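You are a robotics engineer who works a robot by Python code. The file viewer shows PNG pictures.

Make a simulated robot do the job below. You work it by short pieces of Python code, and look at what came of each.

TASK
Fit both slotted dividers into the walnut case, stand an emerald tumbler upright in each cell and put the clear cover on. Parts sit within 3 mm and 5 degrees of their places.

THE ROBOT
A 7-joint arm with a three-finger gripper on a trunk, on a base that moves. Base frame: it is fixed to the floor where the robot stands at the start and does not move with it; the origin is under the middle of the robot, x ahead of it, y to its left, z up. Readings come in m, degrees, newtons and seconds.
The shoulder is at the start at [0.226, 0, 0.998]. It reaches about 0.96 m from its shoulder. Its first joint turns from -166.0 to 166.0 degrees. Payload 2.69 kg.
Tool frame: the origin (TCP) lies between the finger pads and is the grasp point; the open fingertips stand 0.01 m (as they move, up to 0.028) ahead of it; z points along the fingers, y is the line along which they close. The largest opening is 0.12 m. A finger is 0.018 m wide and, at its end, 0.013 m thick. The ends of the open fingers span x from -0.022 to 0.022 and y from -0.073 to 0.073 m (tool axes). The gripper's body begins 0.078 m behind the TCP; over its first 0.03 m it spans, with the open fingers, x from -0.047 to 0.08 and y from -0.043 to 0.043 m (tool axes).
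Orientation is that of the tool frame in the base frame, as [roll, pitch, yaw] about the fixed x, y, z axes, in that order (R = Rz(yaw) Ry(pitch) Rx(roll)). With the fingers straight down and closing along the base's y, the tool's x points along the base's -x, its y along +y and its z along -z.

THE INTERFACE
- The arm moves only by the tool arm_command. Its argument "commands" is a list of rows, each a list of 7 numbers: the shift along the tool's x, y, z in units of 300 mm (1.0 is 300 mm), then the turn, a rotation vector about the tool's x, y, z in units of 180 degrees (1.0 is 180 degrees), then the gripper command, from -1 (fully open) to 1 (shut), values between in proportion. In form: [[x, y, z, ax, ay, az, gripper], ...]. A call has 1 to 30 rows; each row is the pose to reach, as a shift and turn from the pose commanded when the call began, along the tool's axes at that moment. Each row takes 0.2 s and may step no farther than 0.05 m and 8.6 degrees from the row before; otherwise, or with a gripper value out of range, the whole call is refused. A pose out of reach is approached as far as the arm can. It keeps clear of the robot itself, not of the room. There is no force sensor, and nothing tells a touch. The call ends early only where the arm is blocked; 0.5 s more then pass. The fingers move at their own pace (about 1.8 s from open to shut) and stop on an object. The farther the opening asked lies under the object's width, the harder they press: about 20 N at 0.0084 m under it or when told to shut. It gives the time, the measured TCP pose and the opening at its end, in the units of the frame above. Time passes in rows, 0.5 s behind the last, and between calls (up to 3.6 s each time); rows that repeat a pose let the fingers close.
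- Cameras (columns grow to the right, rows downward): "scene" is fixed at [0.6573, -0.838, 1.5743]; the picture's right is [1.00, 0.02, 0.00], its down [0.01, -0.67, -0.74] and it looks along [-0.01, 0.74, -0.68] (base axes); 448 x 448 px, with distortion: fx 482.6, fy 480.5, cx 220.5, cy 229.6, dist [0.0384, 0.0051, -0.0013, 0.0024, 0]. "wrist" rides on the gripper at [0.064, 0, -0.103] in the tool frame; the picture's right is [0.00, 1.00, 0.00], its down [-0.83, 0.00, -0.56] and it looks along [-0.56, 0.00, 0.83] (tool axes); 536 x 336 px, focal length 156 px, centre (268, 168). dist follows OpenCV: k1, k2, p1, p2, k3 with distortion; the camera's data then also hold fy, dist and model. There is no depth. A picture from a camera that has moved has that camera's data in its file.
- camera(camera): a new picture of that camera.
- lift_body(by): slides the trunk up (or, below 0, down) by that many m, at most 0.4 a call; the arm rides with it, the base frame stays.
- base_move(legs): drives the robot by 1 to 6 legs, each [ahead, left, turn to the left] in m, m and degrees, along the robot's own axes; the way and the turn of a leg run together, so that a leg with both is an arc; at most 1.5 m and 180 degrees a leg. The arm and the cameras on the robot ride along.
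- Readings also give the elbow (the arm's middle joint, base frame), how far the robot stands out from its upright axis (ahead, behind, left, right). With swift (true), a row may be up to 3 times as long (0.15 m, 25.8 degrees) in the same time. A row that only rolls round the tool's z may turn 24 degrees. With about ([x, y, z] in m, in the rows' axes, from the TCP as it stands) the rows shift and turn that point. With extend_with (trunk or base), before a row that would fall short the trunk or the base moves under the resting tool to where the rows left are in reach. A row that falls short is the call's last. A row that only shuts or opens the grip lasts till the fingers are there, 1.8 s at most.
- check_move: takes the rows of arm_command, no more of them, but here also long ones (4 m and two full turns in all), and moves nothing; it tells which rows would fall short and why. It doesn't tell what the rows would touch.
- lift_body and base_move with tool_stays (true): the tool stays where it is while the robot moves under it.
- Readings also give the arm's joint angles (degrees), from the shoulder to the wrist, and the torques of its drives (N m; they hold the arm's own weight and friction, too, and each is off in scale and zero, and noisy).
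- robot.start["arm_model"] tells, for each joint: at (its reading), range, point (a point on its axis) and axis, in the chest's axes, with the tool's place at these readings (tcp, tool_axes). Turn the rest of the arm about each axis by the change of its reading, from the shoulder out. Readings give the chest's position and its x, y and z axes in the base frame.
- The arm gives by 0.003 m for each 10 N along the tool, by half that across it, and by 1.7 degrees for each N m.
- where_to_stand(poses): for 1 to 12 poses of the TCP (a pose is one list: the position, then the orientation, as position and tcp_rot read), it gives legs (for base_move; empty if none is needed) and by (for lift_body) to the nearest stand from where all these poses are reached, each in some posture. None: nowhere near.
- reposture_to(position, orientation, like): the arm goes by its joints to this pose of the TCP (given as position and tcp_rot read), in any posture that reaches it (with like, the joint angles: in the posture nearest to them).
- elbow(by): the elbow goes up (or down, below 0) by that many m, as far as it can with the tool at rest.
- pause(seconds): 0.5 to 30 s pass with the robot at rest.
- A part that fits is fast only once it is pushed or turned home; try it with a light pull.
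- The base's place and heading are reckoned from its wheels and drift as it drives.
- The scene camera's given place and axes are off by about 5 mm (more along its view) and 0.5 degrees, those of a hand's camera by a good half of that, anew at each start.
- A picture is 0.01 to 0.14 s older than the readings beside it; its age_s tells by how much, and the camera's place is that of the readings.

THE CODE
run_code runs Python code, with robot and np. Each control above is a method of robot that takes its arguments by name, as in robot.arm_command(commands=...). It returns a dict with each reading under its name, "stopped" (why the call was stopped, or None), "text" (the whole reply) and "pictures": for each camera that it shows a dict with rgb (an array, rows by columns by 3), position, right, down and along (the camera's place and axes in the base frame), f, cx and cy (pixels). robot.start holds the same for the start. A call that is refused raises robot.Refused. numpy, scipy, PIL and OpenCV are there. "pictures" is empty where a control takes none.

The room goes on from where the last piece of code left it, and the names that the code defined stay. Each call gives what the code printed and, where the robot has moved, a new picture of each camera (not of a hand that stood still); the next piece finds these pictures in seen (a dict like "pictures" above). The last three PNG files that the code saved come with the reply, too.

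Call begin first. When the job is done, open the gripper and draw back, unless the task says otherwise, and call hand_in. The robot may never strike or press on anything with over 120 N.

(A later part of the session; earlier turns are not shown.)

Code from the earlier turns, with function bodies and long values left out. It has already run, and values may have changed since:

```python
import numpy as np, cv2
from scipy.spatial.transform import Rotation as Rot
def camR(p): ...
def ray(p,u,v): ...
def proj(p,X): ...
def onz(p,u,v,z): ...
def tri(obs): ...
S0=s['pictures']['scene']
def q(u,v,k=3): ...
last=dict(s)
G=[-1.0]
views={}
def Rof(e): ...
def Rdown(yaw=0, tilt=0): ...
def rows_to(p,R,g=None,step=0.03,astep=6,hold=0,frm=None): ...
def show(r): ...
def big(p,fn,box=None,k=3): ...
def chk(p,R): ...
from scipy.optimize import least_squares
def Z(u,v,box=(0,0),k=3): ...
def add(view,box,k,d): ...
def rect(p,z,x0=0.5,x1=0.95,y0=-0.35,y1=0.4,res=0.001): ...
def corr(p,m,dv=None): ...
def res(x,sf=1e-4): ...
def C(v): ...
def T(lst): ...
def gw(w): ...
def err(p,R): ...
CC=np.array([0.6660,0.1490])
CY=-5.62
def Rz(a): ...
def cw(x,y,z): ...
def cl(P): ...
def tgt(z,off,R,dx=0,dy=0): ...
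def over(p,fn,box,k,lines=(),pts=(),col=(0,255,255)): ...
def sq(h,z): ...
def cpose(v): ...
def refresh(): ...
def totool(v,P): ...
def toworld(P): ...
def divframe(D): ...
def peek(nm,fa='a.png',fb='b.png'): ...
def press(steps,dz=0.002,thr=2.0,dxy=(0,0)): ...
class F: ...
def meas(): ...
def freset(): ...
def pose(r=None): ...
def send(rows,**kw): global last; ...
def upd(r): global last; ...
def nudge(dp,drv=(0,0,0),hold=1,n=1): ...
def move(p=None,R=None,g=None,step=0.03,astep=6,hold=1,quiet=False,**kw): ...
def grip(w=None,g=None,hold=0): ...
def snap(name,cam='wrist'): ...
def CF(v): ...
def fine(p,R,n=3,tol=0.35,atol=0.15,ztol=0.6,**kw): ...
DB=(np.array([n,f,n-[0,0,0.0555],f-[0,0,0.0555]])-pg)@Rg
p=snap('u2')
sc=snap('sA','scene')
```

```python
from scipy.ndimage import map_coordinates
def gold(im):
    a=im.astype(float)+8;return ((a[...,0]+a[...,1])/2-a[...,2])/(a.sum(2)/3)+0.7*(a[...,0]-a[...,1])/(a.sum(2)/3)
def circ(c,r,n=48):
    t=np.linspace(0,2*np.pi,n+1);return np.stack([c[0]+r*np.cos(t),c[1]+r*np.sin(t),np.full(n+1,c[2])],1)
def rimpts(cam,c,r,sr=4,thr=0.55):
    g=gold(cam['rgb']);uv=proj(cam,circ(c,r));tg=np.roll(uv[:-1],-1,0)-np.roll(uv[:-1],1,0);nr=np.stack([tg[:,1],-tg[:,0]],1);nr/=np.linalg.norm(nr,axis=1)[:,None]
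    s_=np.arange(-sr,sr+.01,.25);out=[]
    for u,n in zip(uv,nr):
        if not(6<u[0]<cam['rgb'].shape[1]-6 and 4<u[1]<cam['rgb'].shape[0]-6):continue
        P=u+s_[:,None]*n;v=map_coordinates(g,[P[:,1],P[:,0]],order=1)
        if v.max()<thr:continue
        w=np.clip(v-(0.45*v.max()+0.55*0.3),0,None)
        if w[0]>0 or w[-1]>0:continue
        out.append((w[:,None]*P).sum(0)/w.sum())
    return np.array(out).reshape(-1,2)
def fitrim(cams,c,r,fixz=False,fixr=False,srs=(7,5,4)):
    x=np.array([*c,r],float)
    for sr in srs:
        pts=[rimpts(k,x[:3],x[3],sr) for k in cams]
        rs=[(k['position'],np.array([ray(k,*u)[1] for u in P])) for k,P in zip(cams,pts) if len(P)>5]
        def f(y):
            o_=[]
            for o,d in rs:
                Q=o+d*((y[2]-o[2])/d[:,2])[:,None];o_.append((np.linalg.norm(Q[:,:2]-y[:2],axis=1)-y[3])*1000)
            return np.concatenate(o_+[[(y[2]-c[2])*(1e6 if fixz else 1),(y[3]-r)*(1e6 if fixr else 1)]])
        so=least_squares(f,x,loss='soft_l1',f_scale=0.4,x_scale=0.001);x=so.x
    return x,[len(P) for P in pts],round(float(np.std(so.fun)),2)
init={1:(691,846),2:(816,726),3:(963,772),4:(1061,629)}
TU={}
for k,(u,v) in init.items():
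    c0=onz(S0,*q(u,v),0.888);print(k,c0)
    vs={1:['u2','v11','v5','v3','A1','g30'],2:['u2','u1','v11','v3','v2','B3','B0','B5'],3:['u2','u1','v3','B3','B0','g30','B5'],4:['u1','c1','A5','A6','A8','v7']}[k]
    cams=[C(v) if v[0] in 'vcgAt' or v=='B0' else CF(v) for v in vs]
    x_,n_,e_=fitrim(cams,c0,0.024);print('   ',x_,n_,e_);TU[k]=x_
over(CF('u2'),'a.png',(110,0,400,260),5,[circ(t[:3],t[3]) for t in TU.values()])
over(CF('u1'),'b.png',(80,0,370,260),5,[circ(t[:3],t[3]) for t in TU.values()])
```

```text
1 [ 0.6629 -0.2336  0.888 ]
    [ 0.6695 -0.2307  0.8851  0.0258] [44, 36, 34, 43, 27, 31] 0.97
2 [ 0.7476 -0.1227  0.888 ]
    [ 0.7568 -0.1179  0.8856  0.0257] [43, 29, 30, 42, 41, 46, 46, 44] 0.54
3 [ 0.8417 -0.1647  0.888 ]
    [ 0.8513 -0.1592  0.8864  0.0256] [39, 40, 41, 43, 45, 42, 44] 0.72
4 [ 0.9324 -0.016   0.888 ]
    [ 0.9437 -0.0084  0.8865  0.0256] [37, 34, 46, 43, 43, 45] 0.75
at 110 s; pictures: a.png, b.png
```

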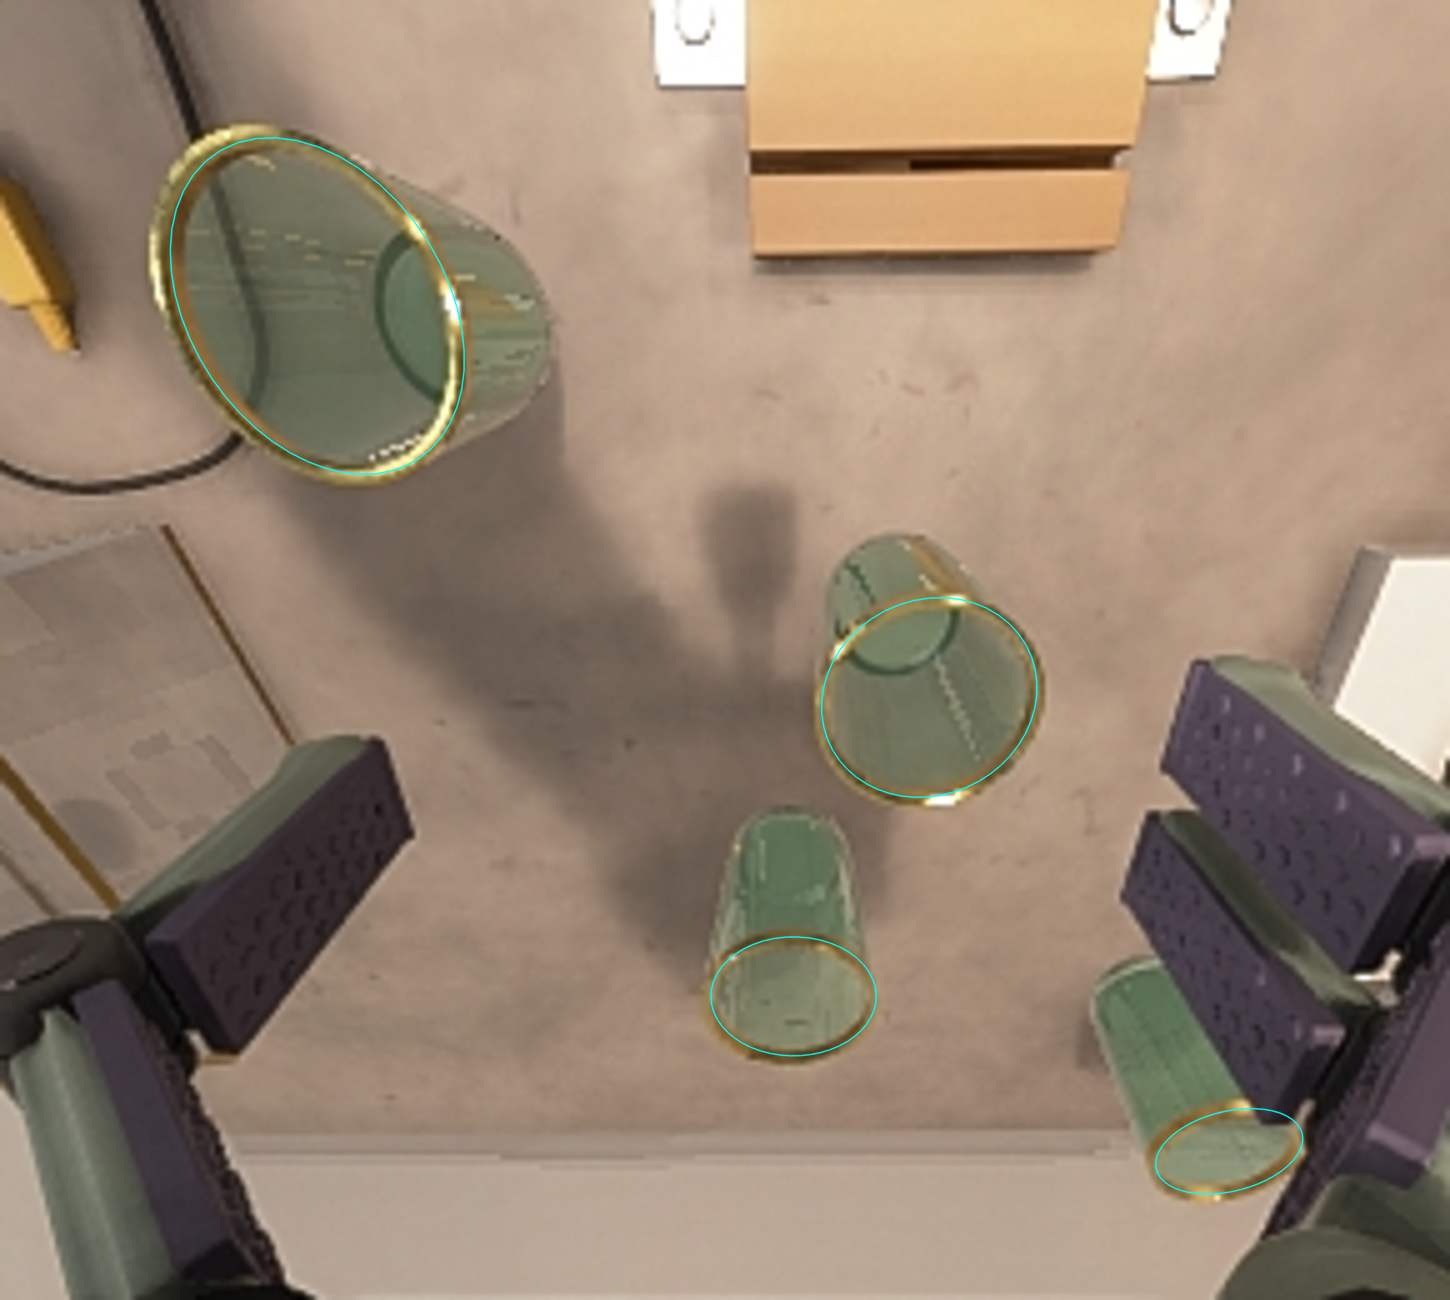

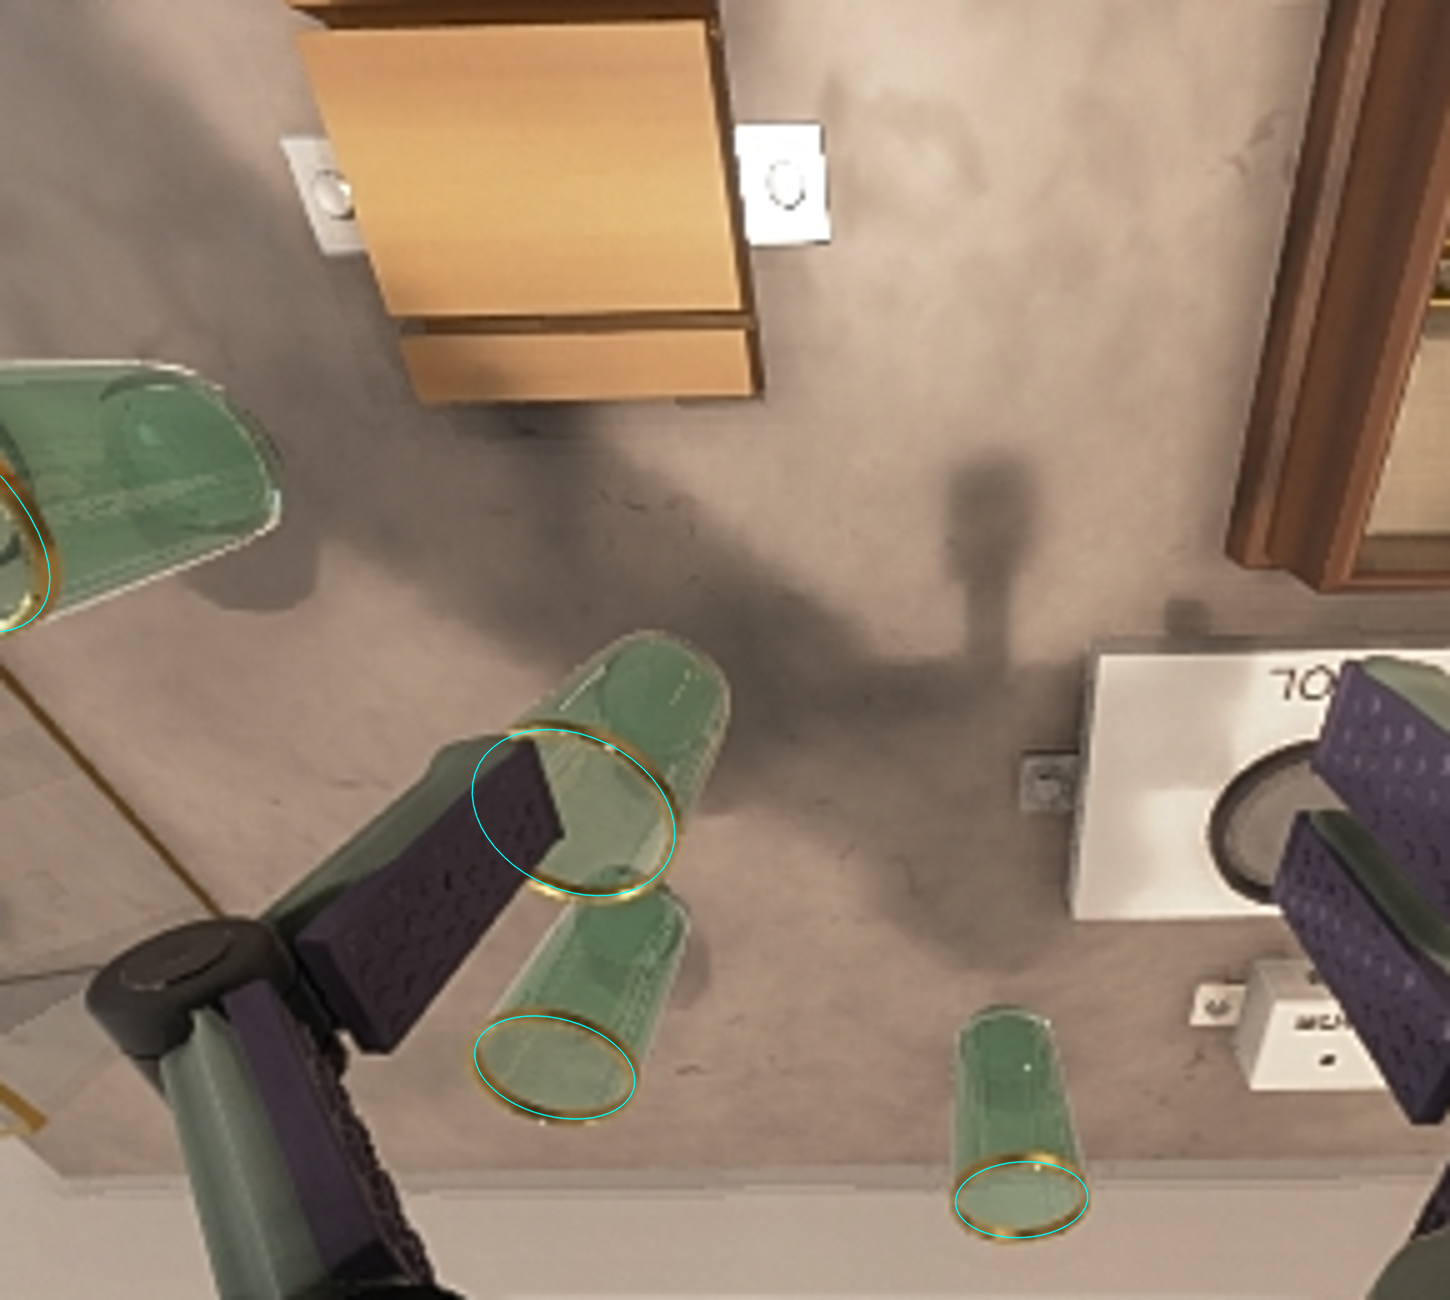

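```python
def eul(R): return [float(a) for a in Rot.from_matrix(R).as_euler('xyz',degrees=True)]
ps=[[0.944,-0.008,0.89]+eul(Rdown(-50)),[0.944,-0.008,1.0]+eul(Rdown(-50)),[0.78,-0.41,0.93]+eul(Rdown(-95)),[0.78,-0.41,1.02]+eul(Rdown(-95)),[0.666,0.149,1.07]+eul(Rdown(-95))]
print(robot.where_to_stand(poses=ps)['text'])
move([0.68,-0.05,1.0],Rdown(-30))
r=upd(robot.base_move(legs=[[0.08,0,0]]));print(r['text'])
```

```text
legs: [[0.225, -0.075, 0.0]]
by: 0.0
t 111.8 pos [0.6794, -0.0485, 0.9996] rot [180.0, 0.0, 149.9] w 0.1195 stop None 
   q [61.2, 111.3, -71.4, 100.4, -65.1, 103.2, -104.3] tq [0.09, 15.3, 9.6, -2.8, 0.15, 0.0, -0.12] elb [0.4166, -0.273, 1.1394]
t: 113.1
position: [0.7611, -0.0486, 0.9989]
tcp_rot: [-180.0, -0.2, 150.0]
grip_width: 0.1195
joint angles: [61.1, 111.3, -71.4, 100.2, -65.1, 103.2, -104.5]
joint torques: [0.25, 15.14, 9.06, -2.75, 0.08, 0.04, -0.14]
elbow: [0.4965, -0.2732, 1.1398]
trunk travel left (down, up): [-0.574, 0.039]
robot x, y, heading: [0.0794, 0.001, -0.0]
stands out: [0.739, 0.306, 0.306, 0.346]
chest position: [0.2071, 0.0001, 0.9973]
chest axes: [[1.0, 0.0007, -0.0006], [-0.0007, 1.0, 0.0], [0.0006, 0.0, 1.0]]
at 113 s; pictures: scene, wrist
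```

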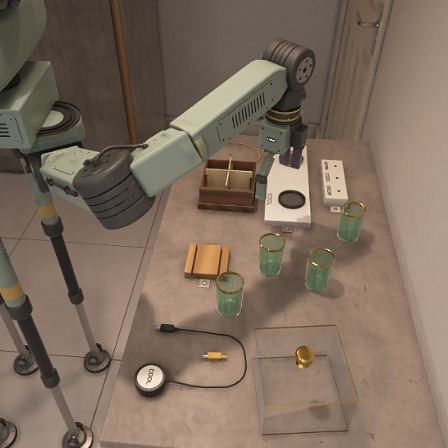

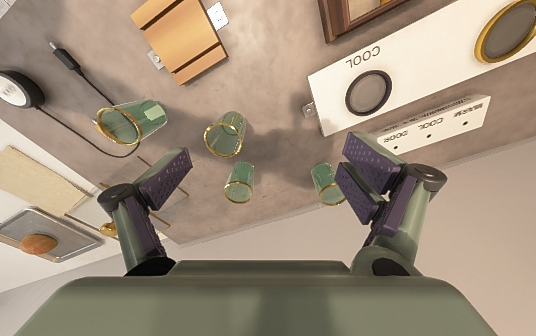

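```python
def chk2(seq):
    p0,R0=pose();rows=[]
    for p,R in seq:
        rows.append([float(a) for a in list(R0.T@(np.array(p)-p0)/0.3)+list(Rot.from_matrix(R0.T@R).as_rotvec(degrees=True)/180)+[G[0]]])
    print(robot.check_move(commands=rows)['text'])
chk2([([0.944,-0.008,0.96],Rdown(-50)),([0.944,-0.008,0.89],Rdown(-50)),([0.944,-0.008,1.01],Rdown(-50))])
chk2([([0.78,-0.41,1.0],Rdown(-95)),([0.78,-0.41,0.93],Rdown(-95)),([0.78,-0.41,1.02],Rdown(-95)),([0.666,0.149,1.08],Rdown(-95))])
# edge fit of the case
def edgepts(cam,A,B,n=24,sr=2.0,pol=0):
    g=cv2.GaussianBlur(cam['rgb'].astype(np.float32),(0,0),0.5);g=np.log(g+10)
    t=np.linspace(0.06,0.94,n);P=A[None]+t[:,None]*(B-A)[None];uv=proj(cam,P);d=uv[-1]-uv[0];d/=np.linalg.norm(d);nr=np.array([d[1],-d[0]])
    s_=np.arange(-sr-.5,sr+.51,.125);out=[]
    for ti,u in zip(t,uv):
        if not(4<u[0]<531 and 4<u[1]<255):continue
        if handmask[int(u[1]),int(u[0])]:continue
        Q=u+s_[:,None]*nr
        v=np.stack([np.mean([map_coordinates(g[...,ch],[Q[:,1]+k*d[1],Q[:,0]+k*d[0]],order=1) for k in(-1,0,1)],0) for ch in range(3)],1)
        gr=np.linalg.norm(v[8:]-v[:-8],axis=1);ss=s_[4:-4];i=gr.argmax()
        if gr[i]<0.12 or i in(0,len(gr)-1):continue
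        w=np.clip(gr-0.7*gr[i],0,None)*(np.abs(ss-ss[i])<1);out.append((ti,u+nr*(w@ss)/w.sum()))
    return out
handmask=np.zeros((336,536),np.uint8)
for poly in ([(95,195),(130,175),(175,143),(192,143),(198,168),(158,215),(180,262),(120,280)],[(342,126),(372,126),(452,168),(420,275),(350,262),(362,228),(330,182)]):cv2.fillPoly(handmask,[np.array(poly)],1)
def casepts(x,h,z): return [np.array([*(x[:2]+Rz(x[2])[:2,:2]@[a*h,b*h]),z]) for a,b in ((1,1),(1,-1),(-1,-1),(-1,1))]
def fitcase(cam,x0=None,zfree=True,srs=(3,1.5,1.2)):
    x=np.array([*CC,CY,0.]) if x0 is None else np.array([*x0,0.])
    for sr in srs:
        E=[];Pn=casepts(x,0.0652,0.8627+x[3])
        for i in range(4):
            A,B=Pn[i],Pn[(i+1)%4];m=(A+B)/2;nout=np.array([*(m[:2]-x[:2]),0])/0.0652
            d=cam['position']-m;ang=np.degrees(np.arctan2(d@nout,d[2]))
            if -30<ang<3: E+=[(i,t,u) for t,u in edgepts(cam,A,B,sr=sr)]
        def f(y):
            Pn=proj(cam,casepts(y,0.0652,0.8627+y[3]));r=[]
            for i,t,u in E:
                a,b=Pn[i],Pn[(i+1)%4];d=(b-a)/np.linalg.norm(b-a);r.append(d[0]*(u[1]-a[1])-d[1]*(u[0]-a[0]))
            return np.array(r+[y[3]*(300 if zfree else 1e5)])
        so=least_squares(f,x,loss='cauchy',f_scale=0.25,x_scale=[.001,.001,.5,.001]);x=so.x
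    print('case',x,'n',np.bincount([e[0] for e in E],minlength=4),'med',np.median(np.abs(so.fun)).round(2));return x
for v in ('c2','v7','v9','t2','A5'):fitcase(C(v))
for v in ('B4','B6','K1'):fitcase(CF(v))
fine([0.69,0.149,0.95],Rdown(CY));snap('K2');x1=fitcase(CF('K2'))
fine([0.666,0.125,0.95],Rdown(CY-90));snap('K3');x2=fitcase(CF('K3'))
over(CF('K3'),'a.png',(165,0,365,200),6,[casepts(x2,0.0652,0.8627+x2[3])+casepts(x2,0.0652,0.8627+x2[3])[:1]])
```

```text
every row is in reach
every row is in reach
case [ 0.6656  0.149  -5.4598 -0.0004] n [ 0 20 24 24] med 0.17
case [ 0.6655  0.1494 -5.5178 -0.0014] n [24  0 24 20] med 0.11
case [ 0.6662  0.1492 -5.4774 -0.0004] n [23 24  0 24] med 0.16
case [ 0.6659  0.149  -5.4258 -0.0001] n [21 15 24 24] med 0.15
case [ 0.6652  0.1495 -5.5998 -0.0016] n [24  0 24 18] med 0.06
case [ 0.6659  0.1492 -5.5233  0.0001] n [12 23 23 24] med 0.13
case [ 0.6657  0.1491 -5.4014  0.0004] n [ 0 23 24 24] med 0.1
case [ 0.6655  0.1496 -5.0952  0.0007] n [ 0 20 24 23] med 0.16
at [0.6903 0.1493 0.9503] err [-0.3 -0.3 -0.3] [ 0.05 -0.1  -0.03] it 2 w 0.1195 None
case [ 0.6665  0.1492 -5.4361 -0.0019] n [24 19 24 24] med 0.08
at [0.6662 0.1253 0.9505] err [-0.2 -0.3 -0.5] [ 0.   -0.08 -0.05] it 2 w 0.1195 None
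case [ 0.6663  0.1493 -5.5401 -0.0012] n [21 21 24 24] med 0.11
at 121 s; pictures: scene, wrist, a.png
```

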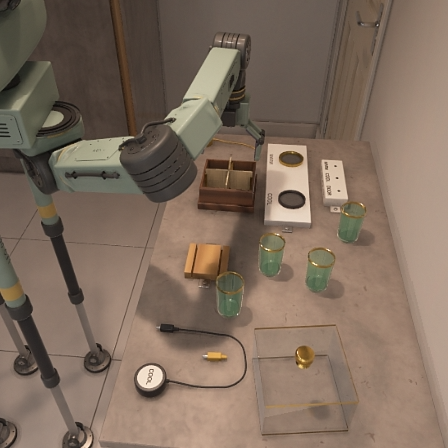

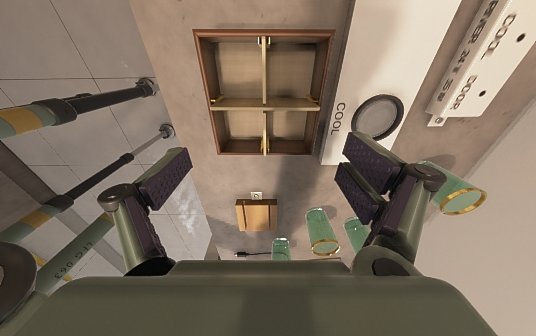

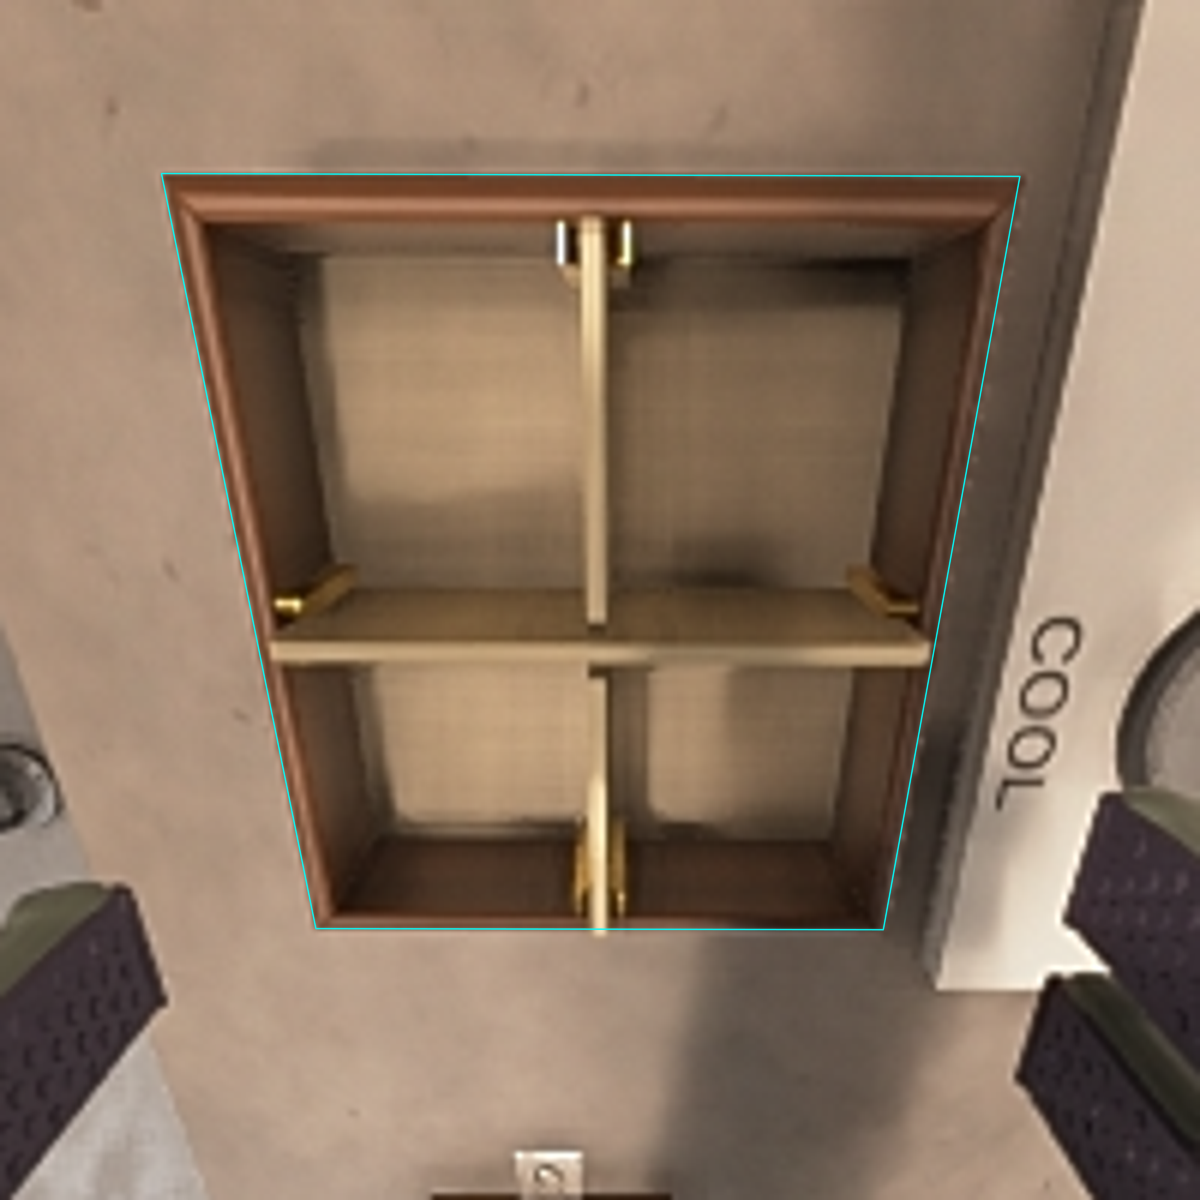

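```python
CC=np.array([0.6664,0.1492]);CY=-5.45
def hoverT(k,yaw,z=0.93):
    R=Rdown(yaw);t=TU[k]
    move([t[0],t[1],0.97],R,g=gw(0.08),quiet=True)
    fine([t[0],t[1],z],R,step=0.015)
    snap(f'T{k}h');c=CF(f'T{k}h')
    x_,n_,e_=fitrim([c],t[:3],0.0257,fixr=True);print('fix r',x_,n_,e_)
    x2_,n_,e_=fitrim([c],[*t[:2],0.886],0.0257,fixz=True);print('fix z',x2_,n_,e_)
    over(c,'a.png',(170,50,370,250),5,[circ(x_[:3],x_[3])]);return x_
t=hoverT(4,CY-45)
```

```text
at [ 0.9437 -0.0084  0.9303] err [ 0.   0.  -0.3] [ 0.07 -0.01 -0.04] it 1 w 0.0795 None
fix r [ 0.9447 -0.008   0.8842  0.0257] [46] 0.39
fix z [ 0.9442 -0.0074  0.886   0.0254] [46] 0.38
at 125 s; pictures: scene, wrist, a.png
```

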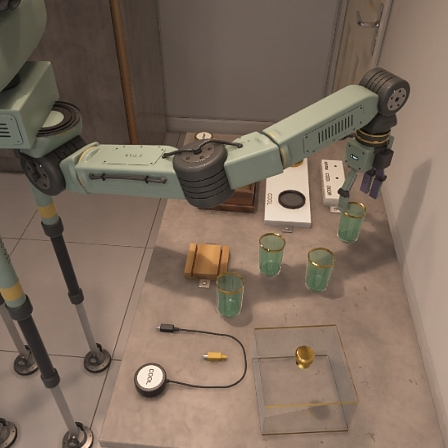

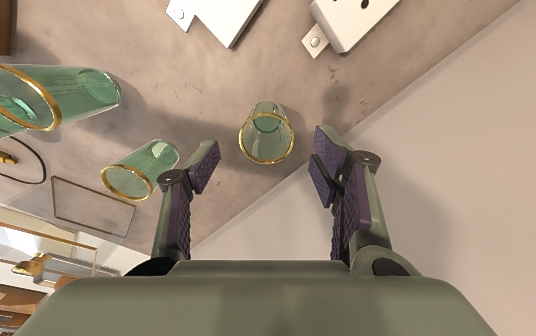

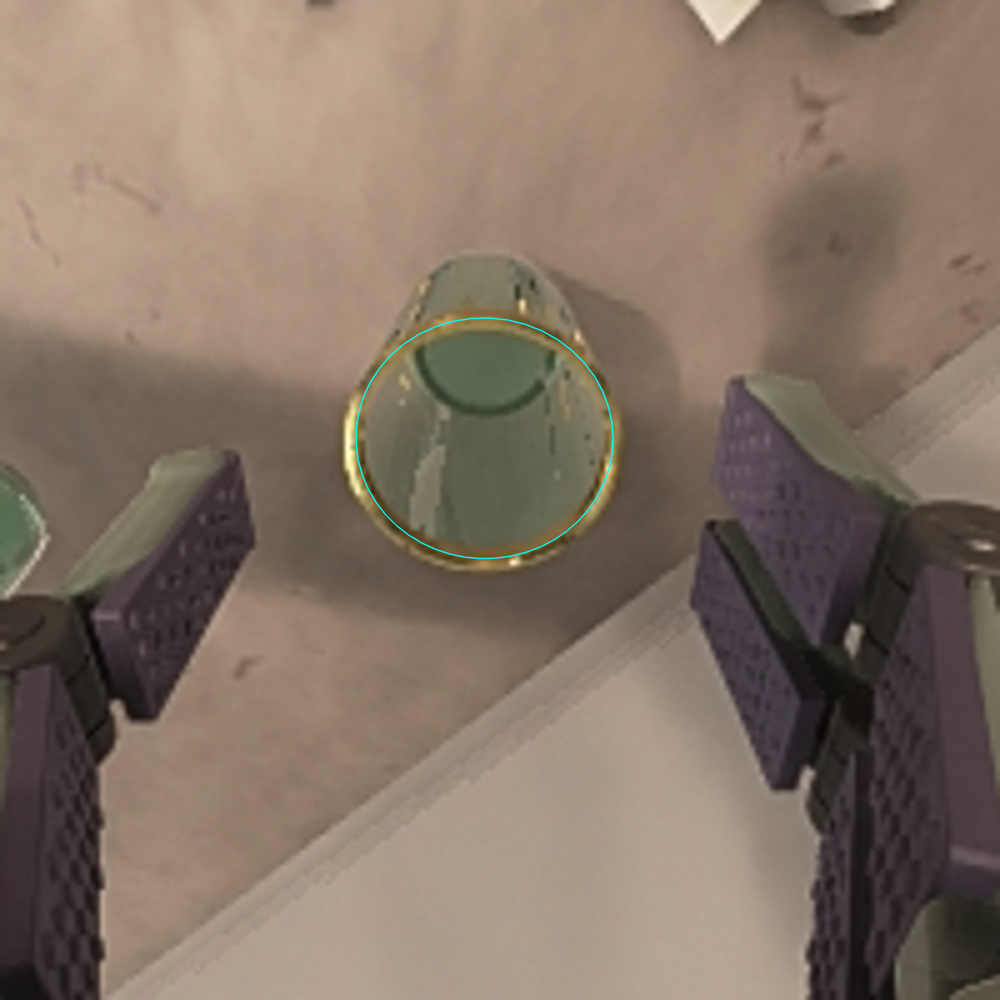

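```python
def downT(k,xy,yaw,z=0.888):
    R=Rdown(yaw);fine([xy[0],xy[1],z],R,step=0.01)
    snap(f'T{k}d');cs=[CF(f'T{k}h'),CF(f'T{k}d')]
    x_,n_,e_=fitrim(cs,[xy[0],xy[1],0.886],0.0257);print('two views',x_,n_,e_)
    x2_,n_,e_=fitrim(cs[1:],[xy[0],xy[1],0.8855],0.0256,fixz=True);print('fix z',x2_,n_,e_,'tool',((x2_[:3]-pose()[0])@pose()[1]*1000).round(1))
    return x2_
t=downT(4,[0.9444,-0.0077],CY-45)
big(views['T4d'],'a.png',(170,70,370,270),5)
grip(0.06);grip(0.048,hold=3)
snap('T4g');big(views['T4g'],'b.png',(170,70,370,270),5)
```

```text
at [ 0.9446 -0.008   0.8884] err [-0.2  0.3 -0.4] [ 0.11 -0.05 -0.03] it 0 w 0.0795 None
two views [ 0.9441 -0.0076  0.8859  0.0254] [46, 46] 0.38
fix z [ 0.9441 -0.0078  0.8855  0.0254] [46] 0.32 tool [ 0.4 -0.3  2.9]
grip 0.0595 [0.9453, -0.0084, 0.8892] None
grip 0.0513 [0.9453, -0.0085, 0.8893] None
at 129 s; pictures: scene, wrist, a.png, b.png
```

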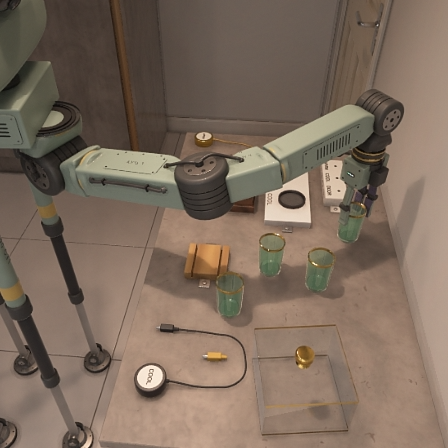

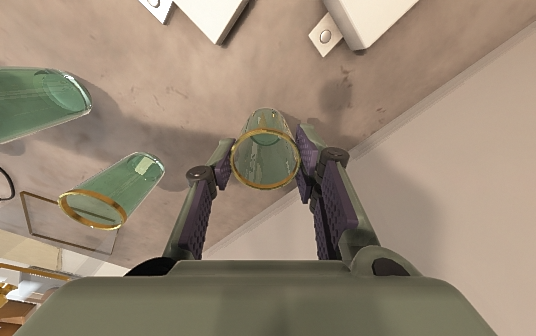

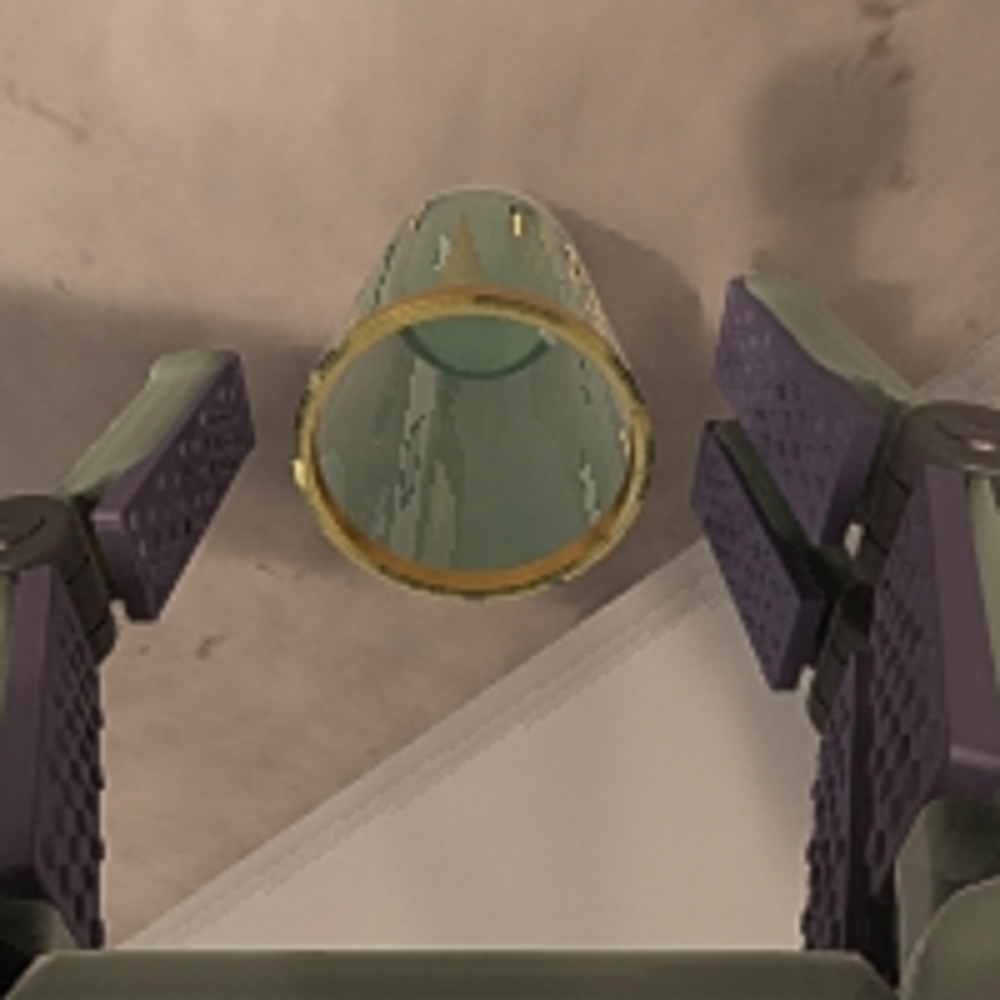

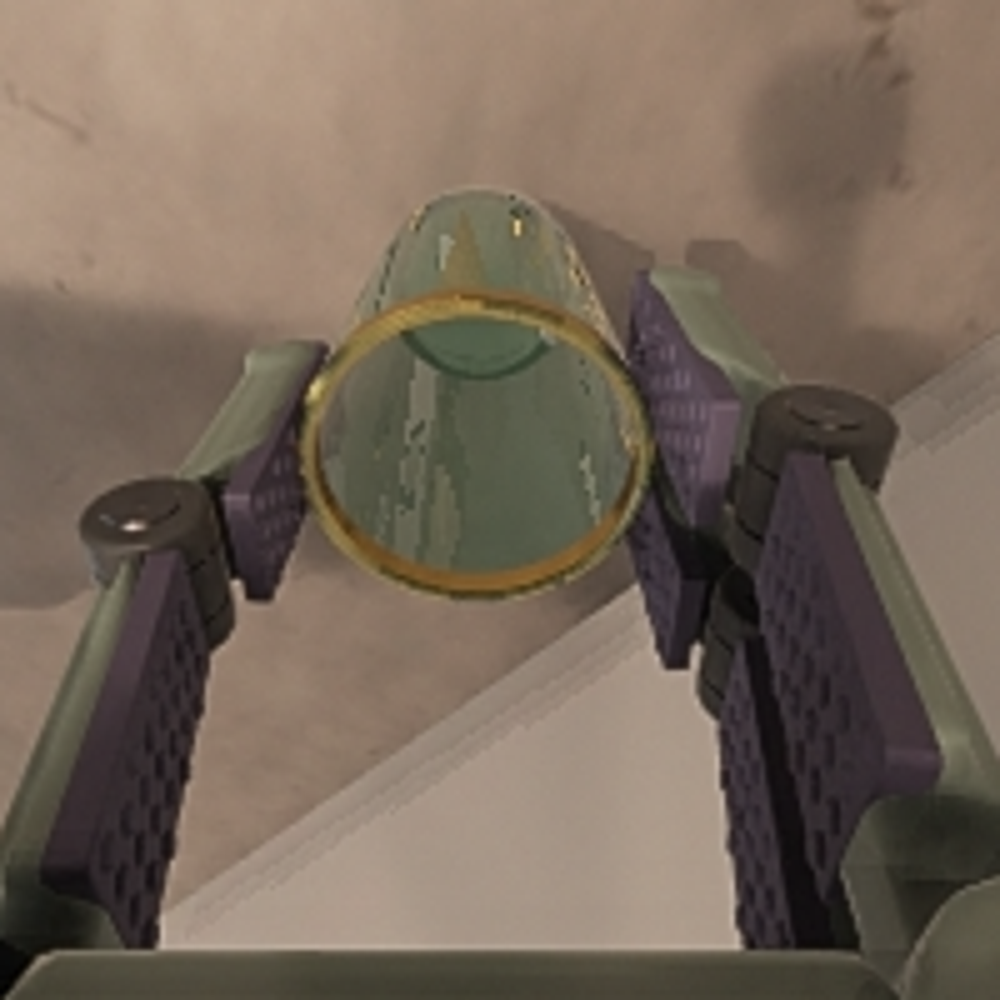

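```python
grip(0.0447,hold=2);snap('T4g');pg,Rg=pose()
nudge([0,0,0.02],n=4);snap('T4l')
def inhand(v):
    p0,R0=views[v]['tcp'];x_,n_,e_=fitrim([CF(v)],p0+[0,0,-0.003],0.0254,fixr=True)
    print(v,'rim in tool',((x_[:3]-p0)@R0*1000).round(1),n_,e_);return (x_[:3]-p0)@R0
inhand('T4g');inhand('T4l');show(last)
big(views['T4g'],'a.png',(215,90,315,200),9);big(views['T4l'],'b.png',(215,90,315,200),9)
```

```text
grip 0.0513 [0.9453, -0.0085, 0.8893] None
T4g rim in tool [0.1 0.1 3.1] [42] 0.33
T4l rim in tool [0.1 0.1 3.1] [42] 0.33
t 130.7 pos [0.9443, -0.0085, 0.9098] rot [-179.7, 0.1, 129.6] w 0.0513 stop None 
   q [32.0, 101.4, -83.7, 61.2, -83.1, 101.1, -99.2] tq [-0.15, 23.23, 8.8, 0.12, 0.07, 0.0, -0.16] elb [0.6202, -0.1565, 1.071]
at 131 s; pictures: scene, wrist, a.png, b.png
```

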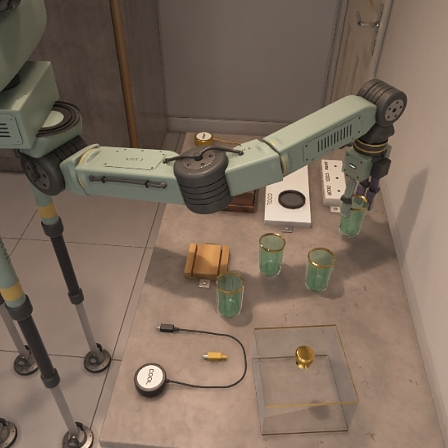

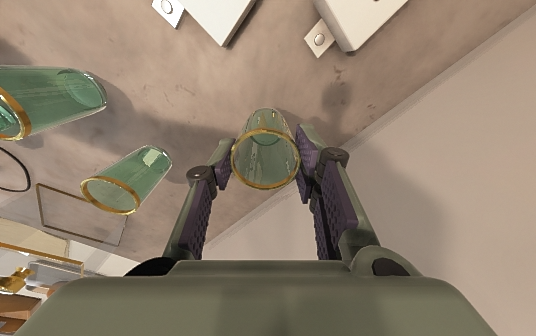

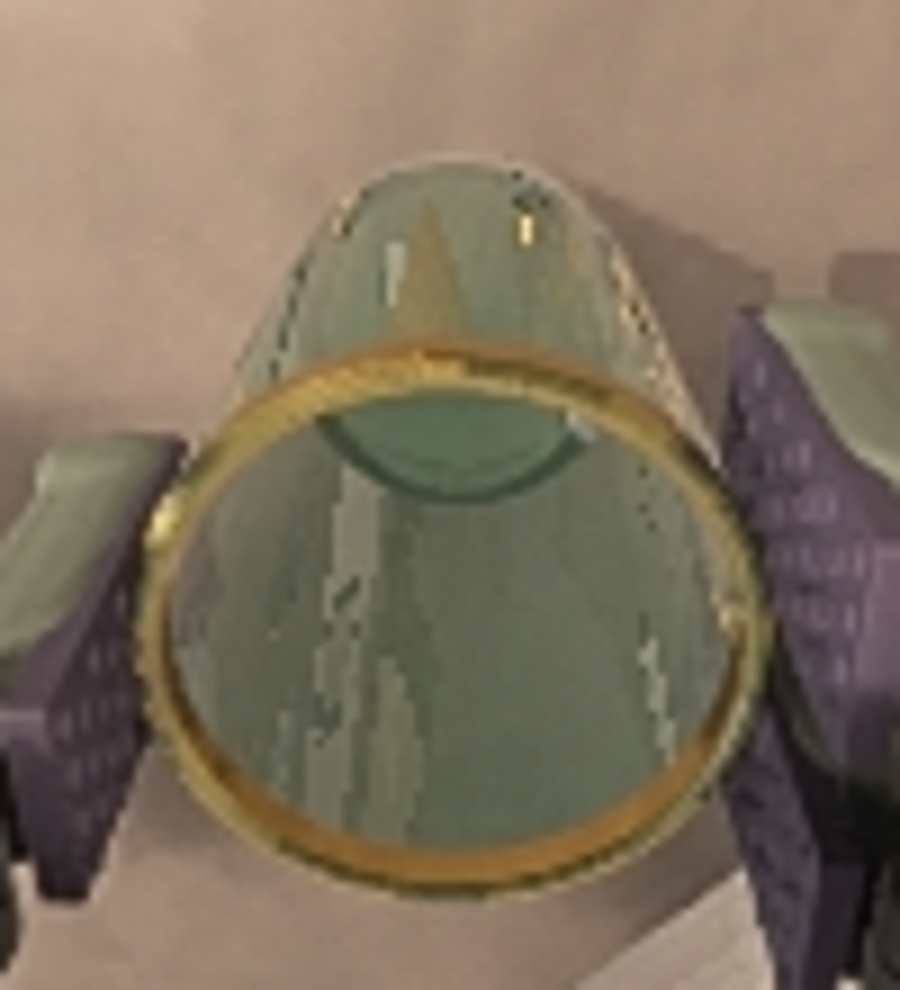

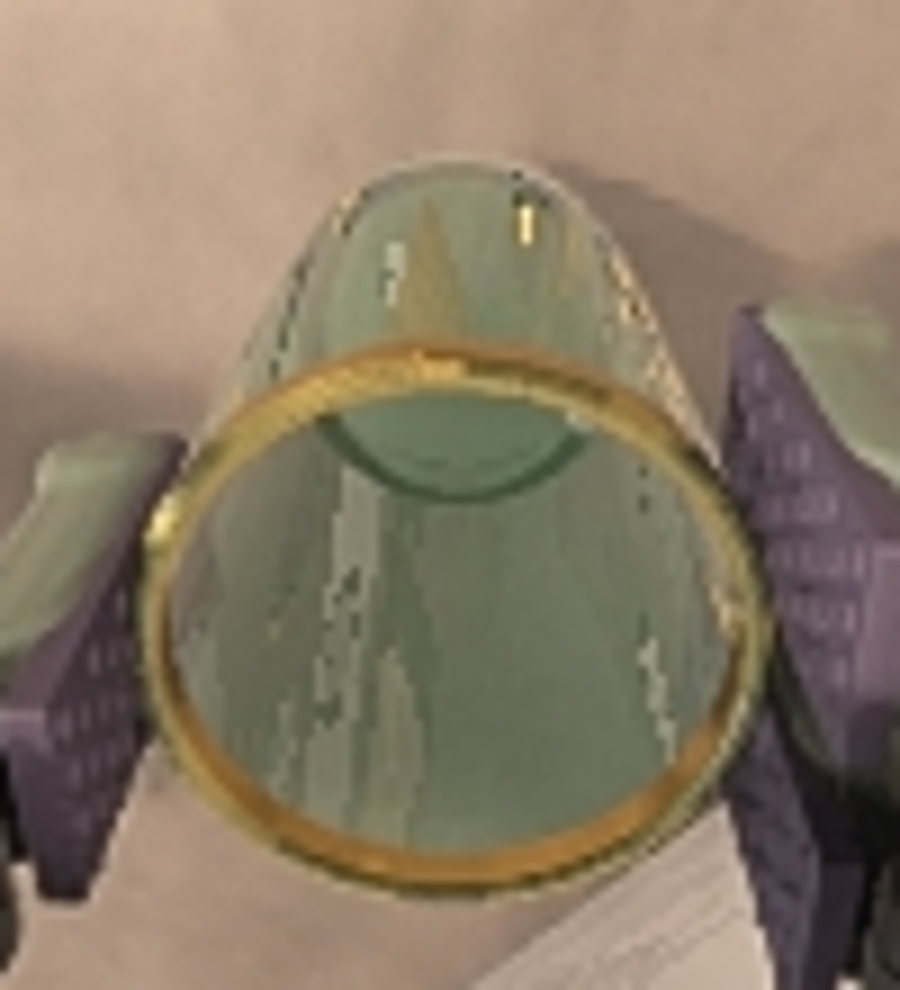

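```python
CELL=0.0305
def overcell(k,sx,sy,yaw,off,zc=1.015,zh=0.975):
    p0,R0=pose();move([p0[0],p0[1],zc],R0,step=0.02,quiet=True)
    R=Rdown(yaw);o=R@np.array([off[0],off[1],0]);P=cw(sx*CELL,sy*CELL,0)-[o[0],o[1],0]
    fine(P+[0,0,zc],R,step=0.02,astep=5)
    fine(P+[0,0,zh],R,step=0.012)
    snap(f'T{k}c');c=CF(f'T{k}c');x=fitcase(c)
    Pn=casepts(x,0.0652,0.8627+x[3]);over(c,'a.png',(150,20,380,220),5,[Pn+Pn[:1]]);inhand(f'T{k}c');return x
off=inhand('T4l')
x=overcell(4,1,1,CY-45,off)
sc=snap('sA','scene');big(sc,'c.png',(180,110,290,220),9)
```

```text
T4l rim in tool [0.1 0.1 3.1] [42] 0.33
at [0.6998 0.1768 1.0154] err [-0.1 -0.2 -0.4] [-0.05  0.06 -0.03] it 2 w 0.0513 None
at [0.6999 0.1767 0.9754] err [-0.2 -0.1 -0.4] [-0.02 -0.1   0.05] it 0 w 0.0513 None
case [ 0.6709  0.2103 -5.4932 -0.0052] n [ 8  6 13  3] med 0.11
T4c rim in tool [0.2 0.1 2.8] [39] 0.34
at 139 s; pictures: scene, wrist, a.png, c.png
```

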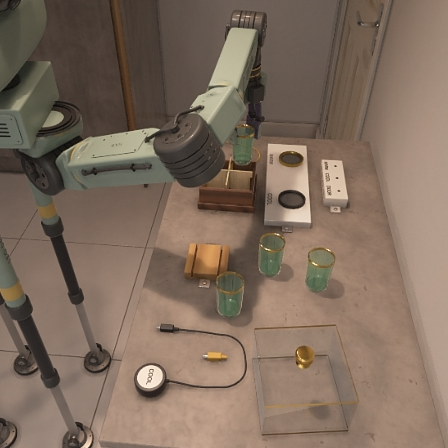

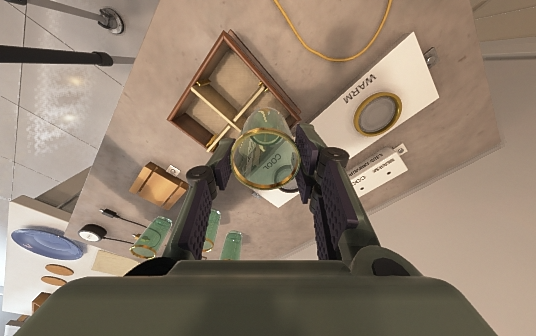

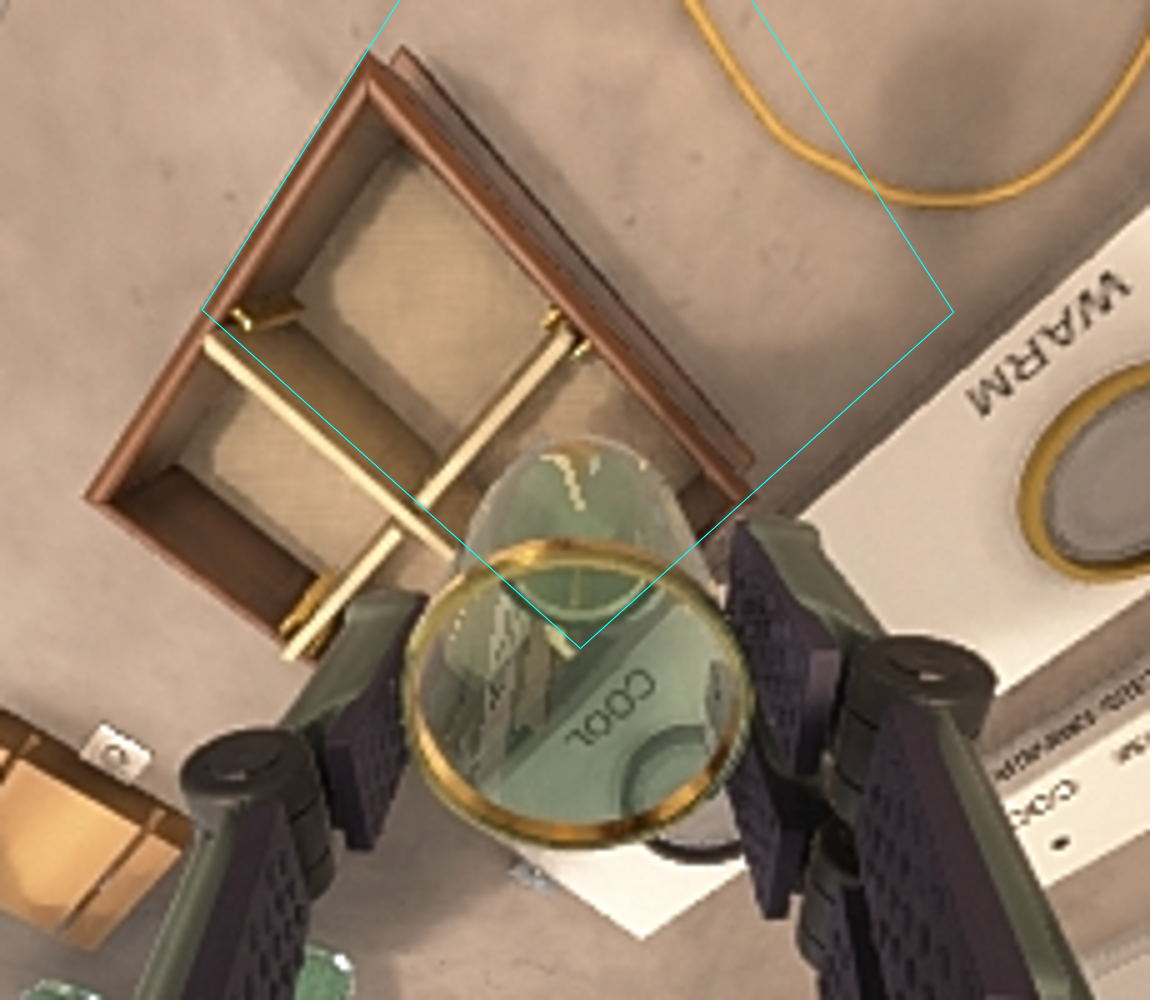

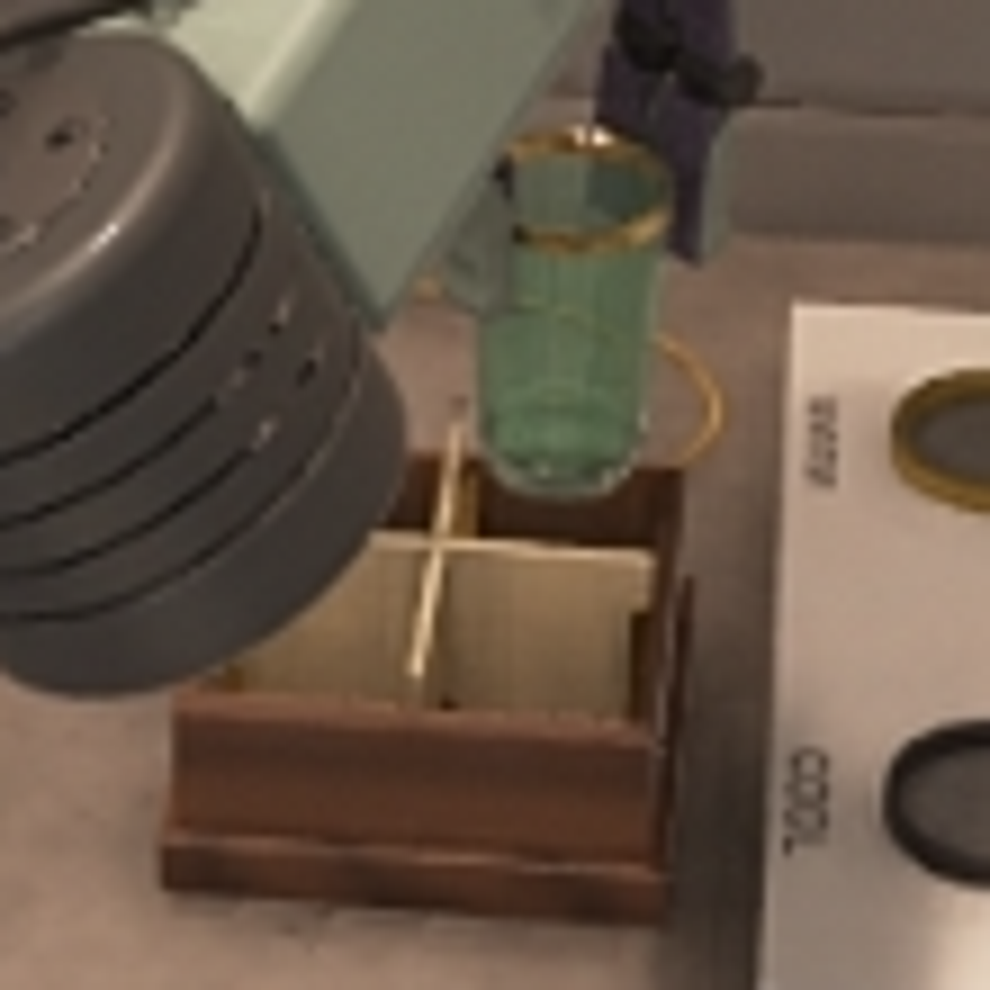

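```python
def fitcase(cam,x0=None,srs=(2,1.3,1.2)):
    x00=np.array([*CC,CY,-0.0008]) if x0 is None else np.array([*x0,-0.0008]);x=x00.copy()
    for sr in srs:
        E=[];Pn=casepts(x,0.0652,0.8627+x[3])
        for i in range(4):
            A,B=Pn[i],Pn[(i+1)%4];m=(A+B)/2;nout=np.array([*(m[:2]-x[:2]),0])/0.0652
            d=cam['position']-m;ang=np.degrees(np.arctan2(d@nout,d[2]))
            if -40<ang<25: E+=[(i,t,u) for t,u in edgepts(cam,A,B,sr=sr)]
        def f(y):
            Pn=proj(cam,casepts(y,0.0652,0.8627+y[3]));r=[]
            for i,t,u in E:
                a,b=Pn[i],Pn[(i+1)%4];d=(b-a)/np.linalg.norm(b-a);r.append(d[0]*(u[1]-a[1])-d[1]*(u[0]-a[0]))
            return np.array(r+list((y-x00)*[100,100,0.2,600]))
        so=least_squares(f,x,loss='soft_l1',f_scale=0.2,x_scale=[.001,.001,.5,.001]);x=so.x
    print('case',x,'n',np.bincount([e[0] for e in E],minlength=4),'med',np.median(np.abs(so.fun)).round(2));return x
def model(): return [sq(0.0652,0.862),[cw(-0.0587,0,0.877),cw(0.0587,0,0.877)],[cw(0,-0.0587,0.877),cw(0,0.0587,0.877)]]
c=CF('T4c');x=fitcase(c)
over(c,'a.png',(150,20,330,180),7,model())
```

```text
case [ 0.6651  0.1485 -5.5106 -0.0045] n [12 16 24 19] med 0.09
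at 139 s; pictures: a.png
```

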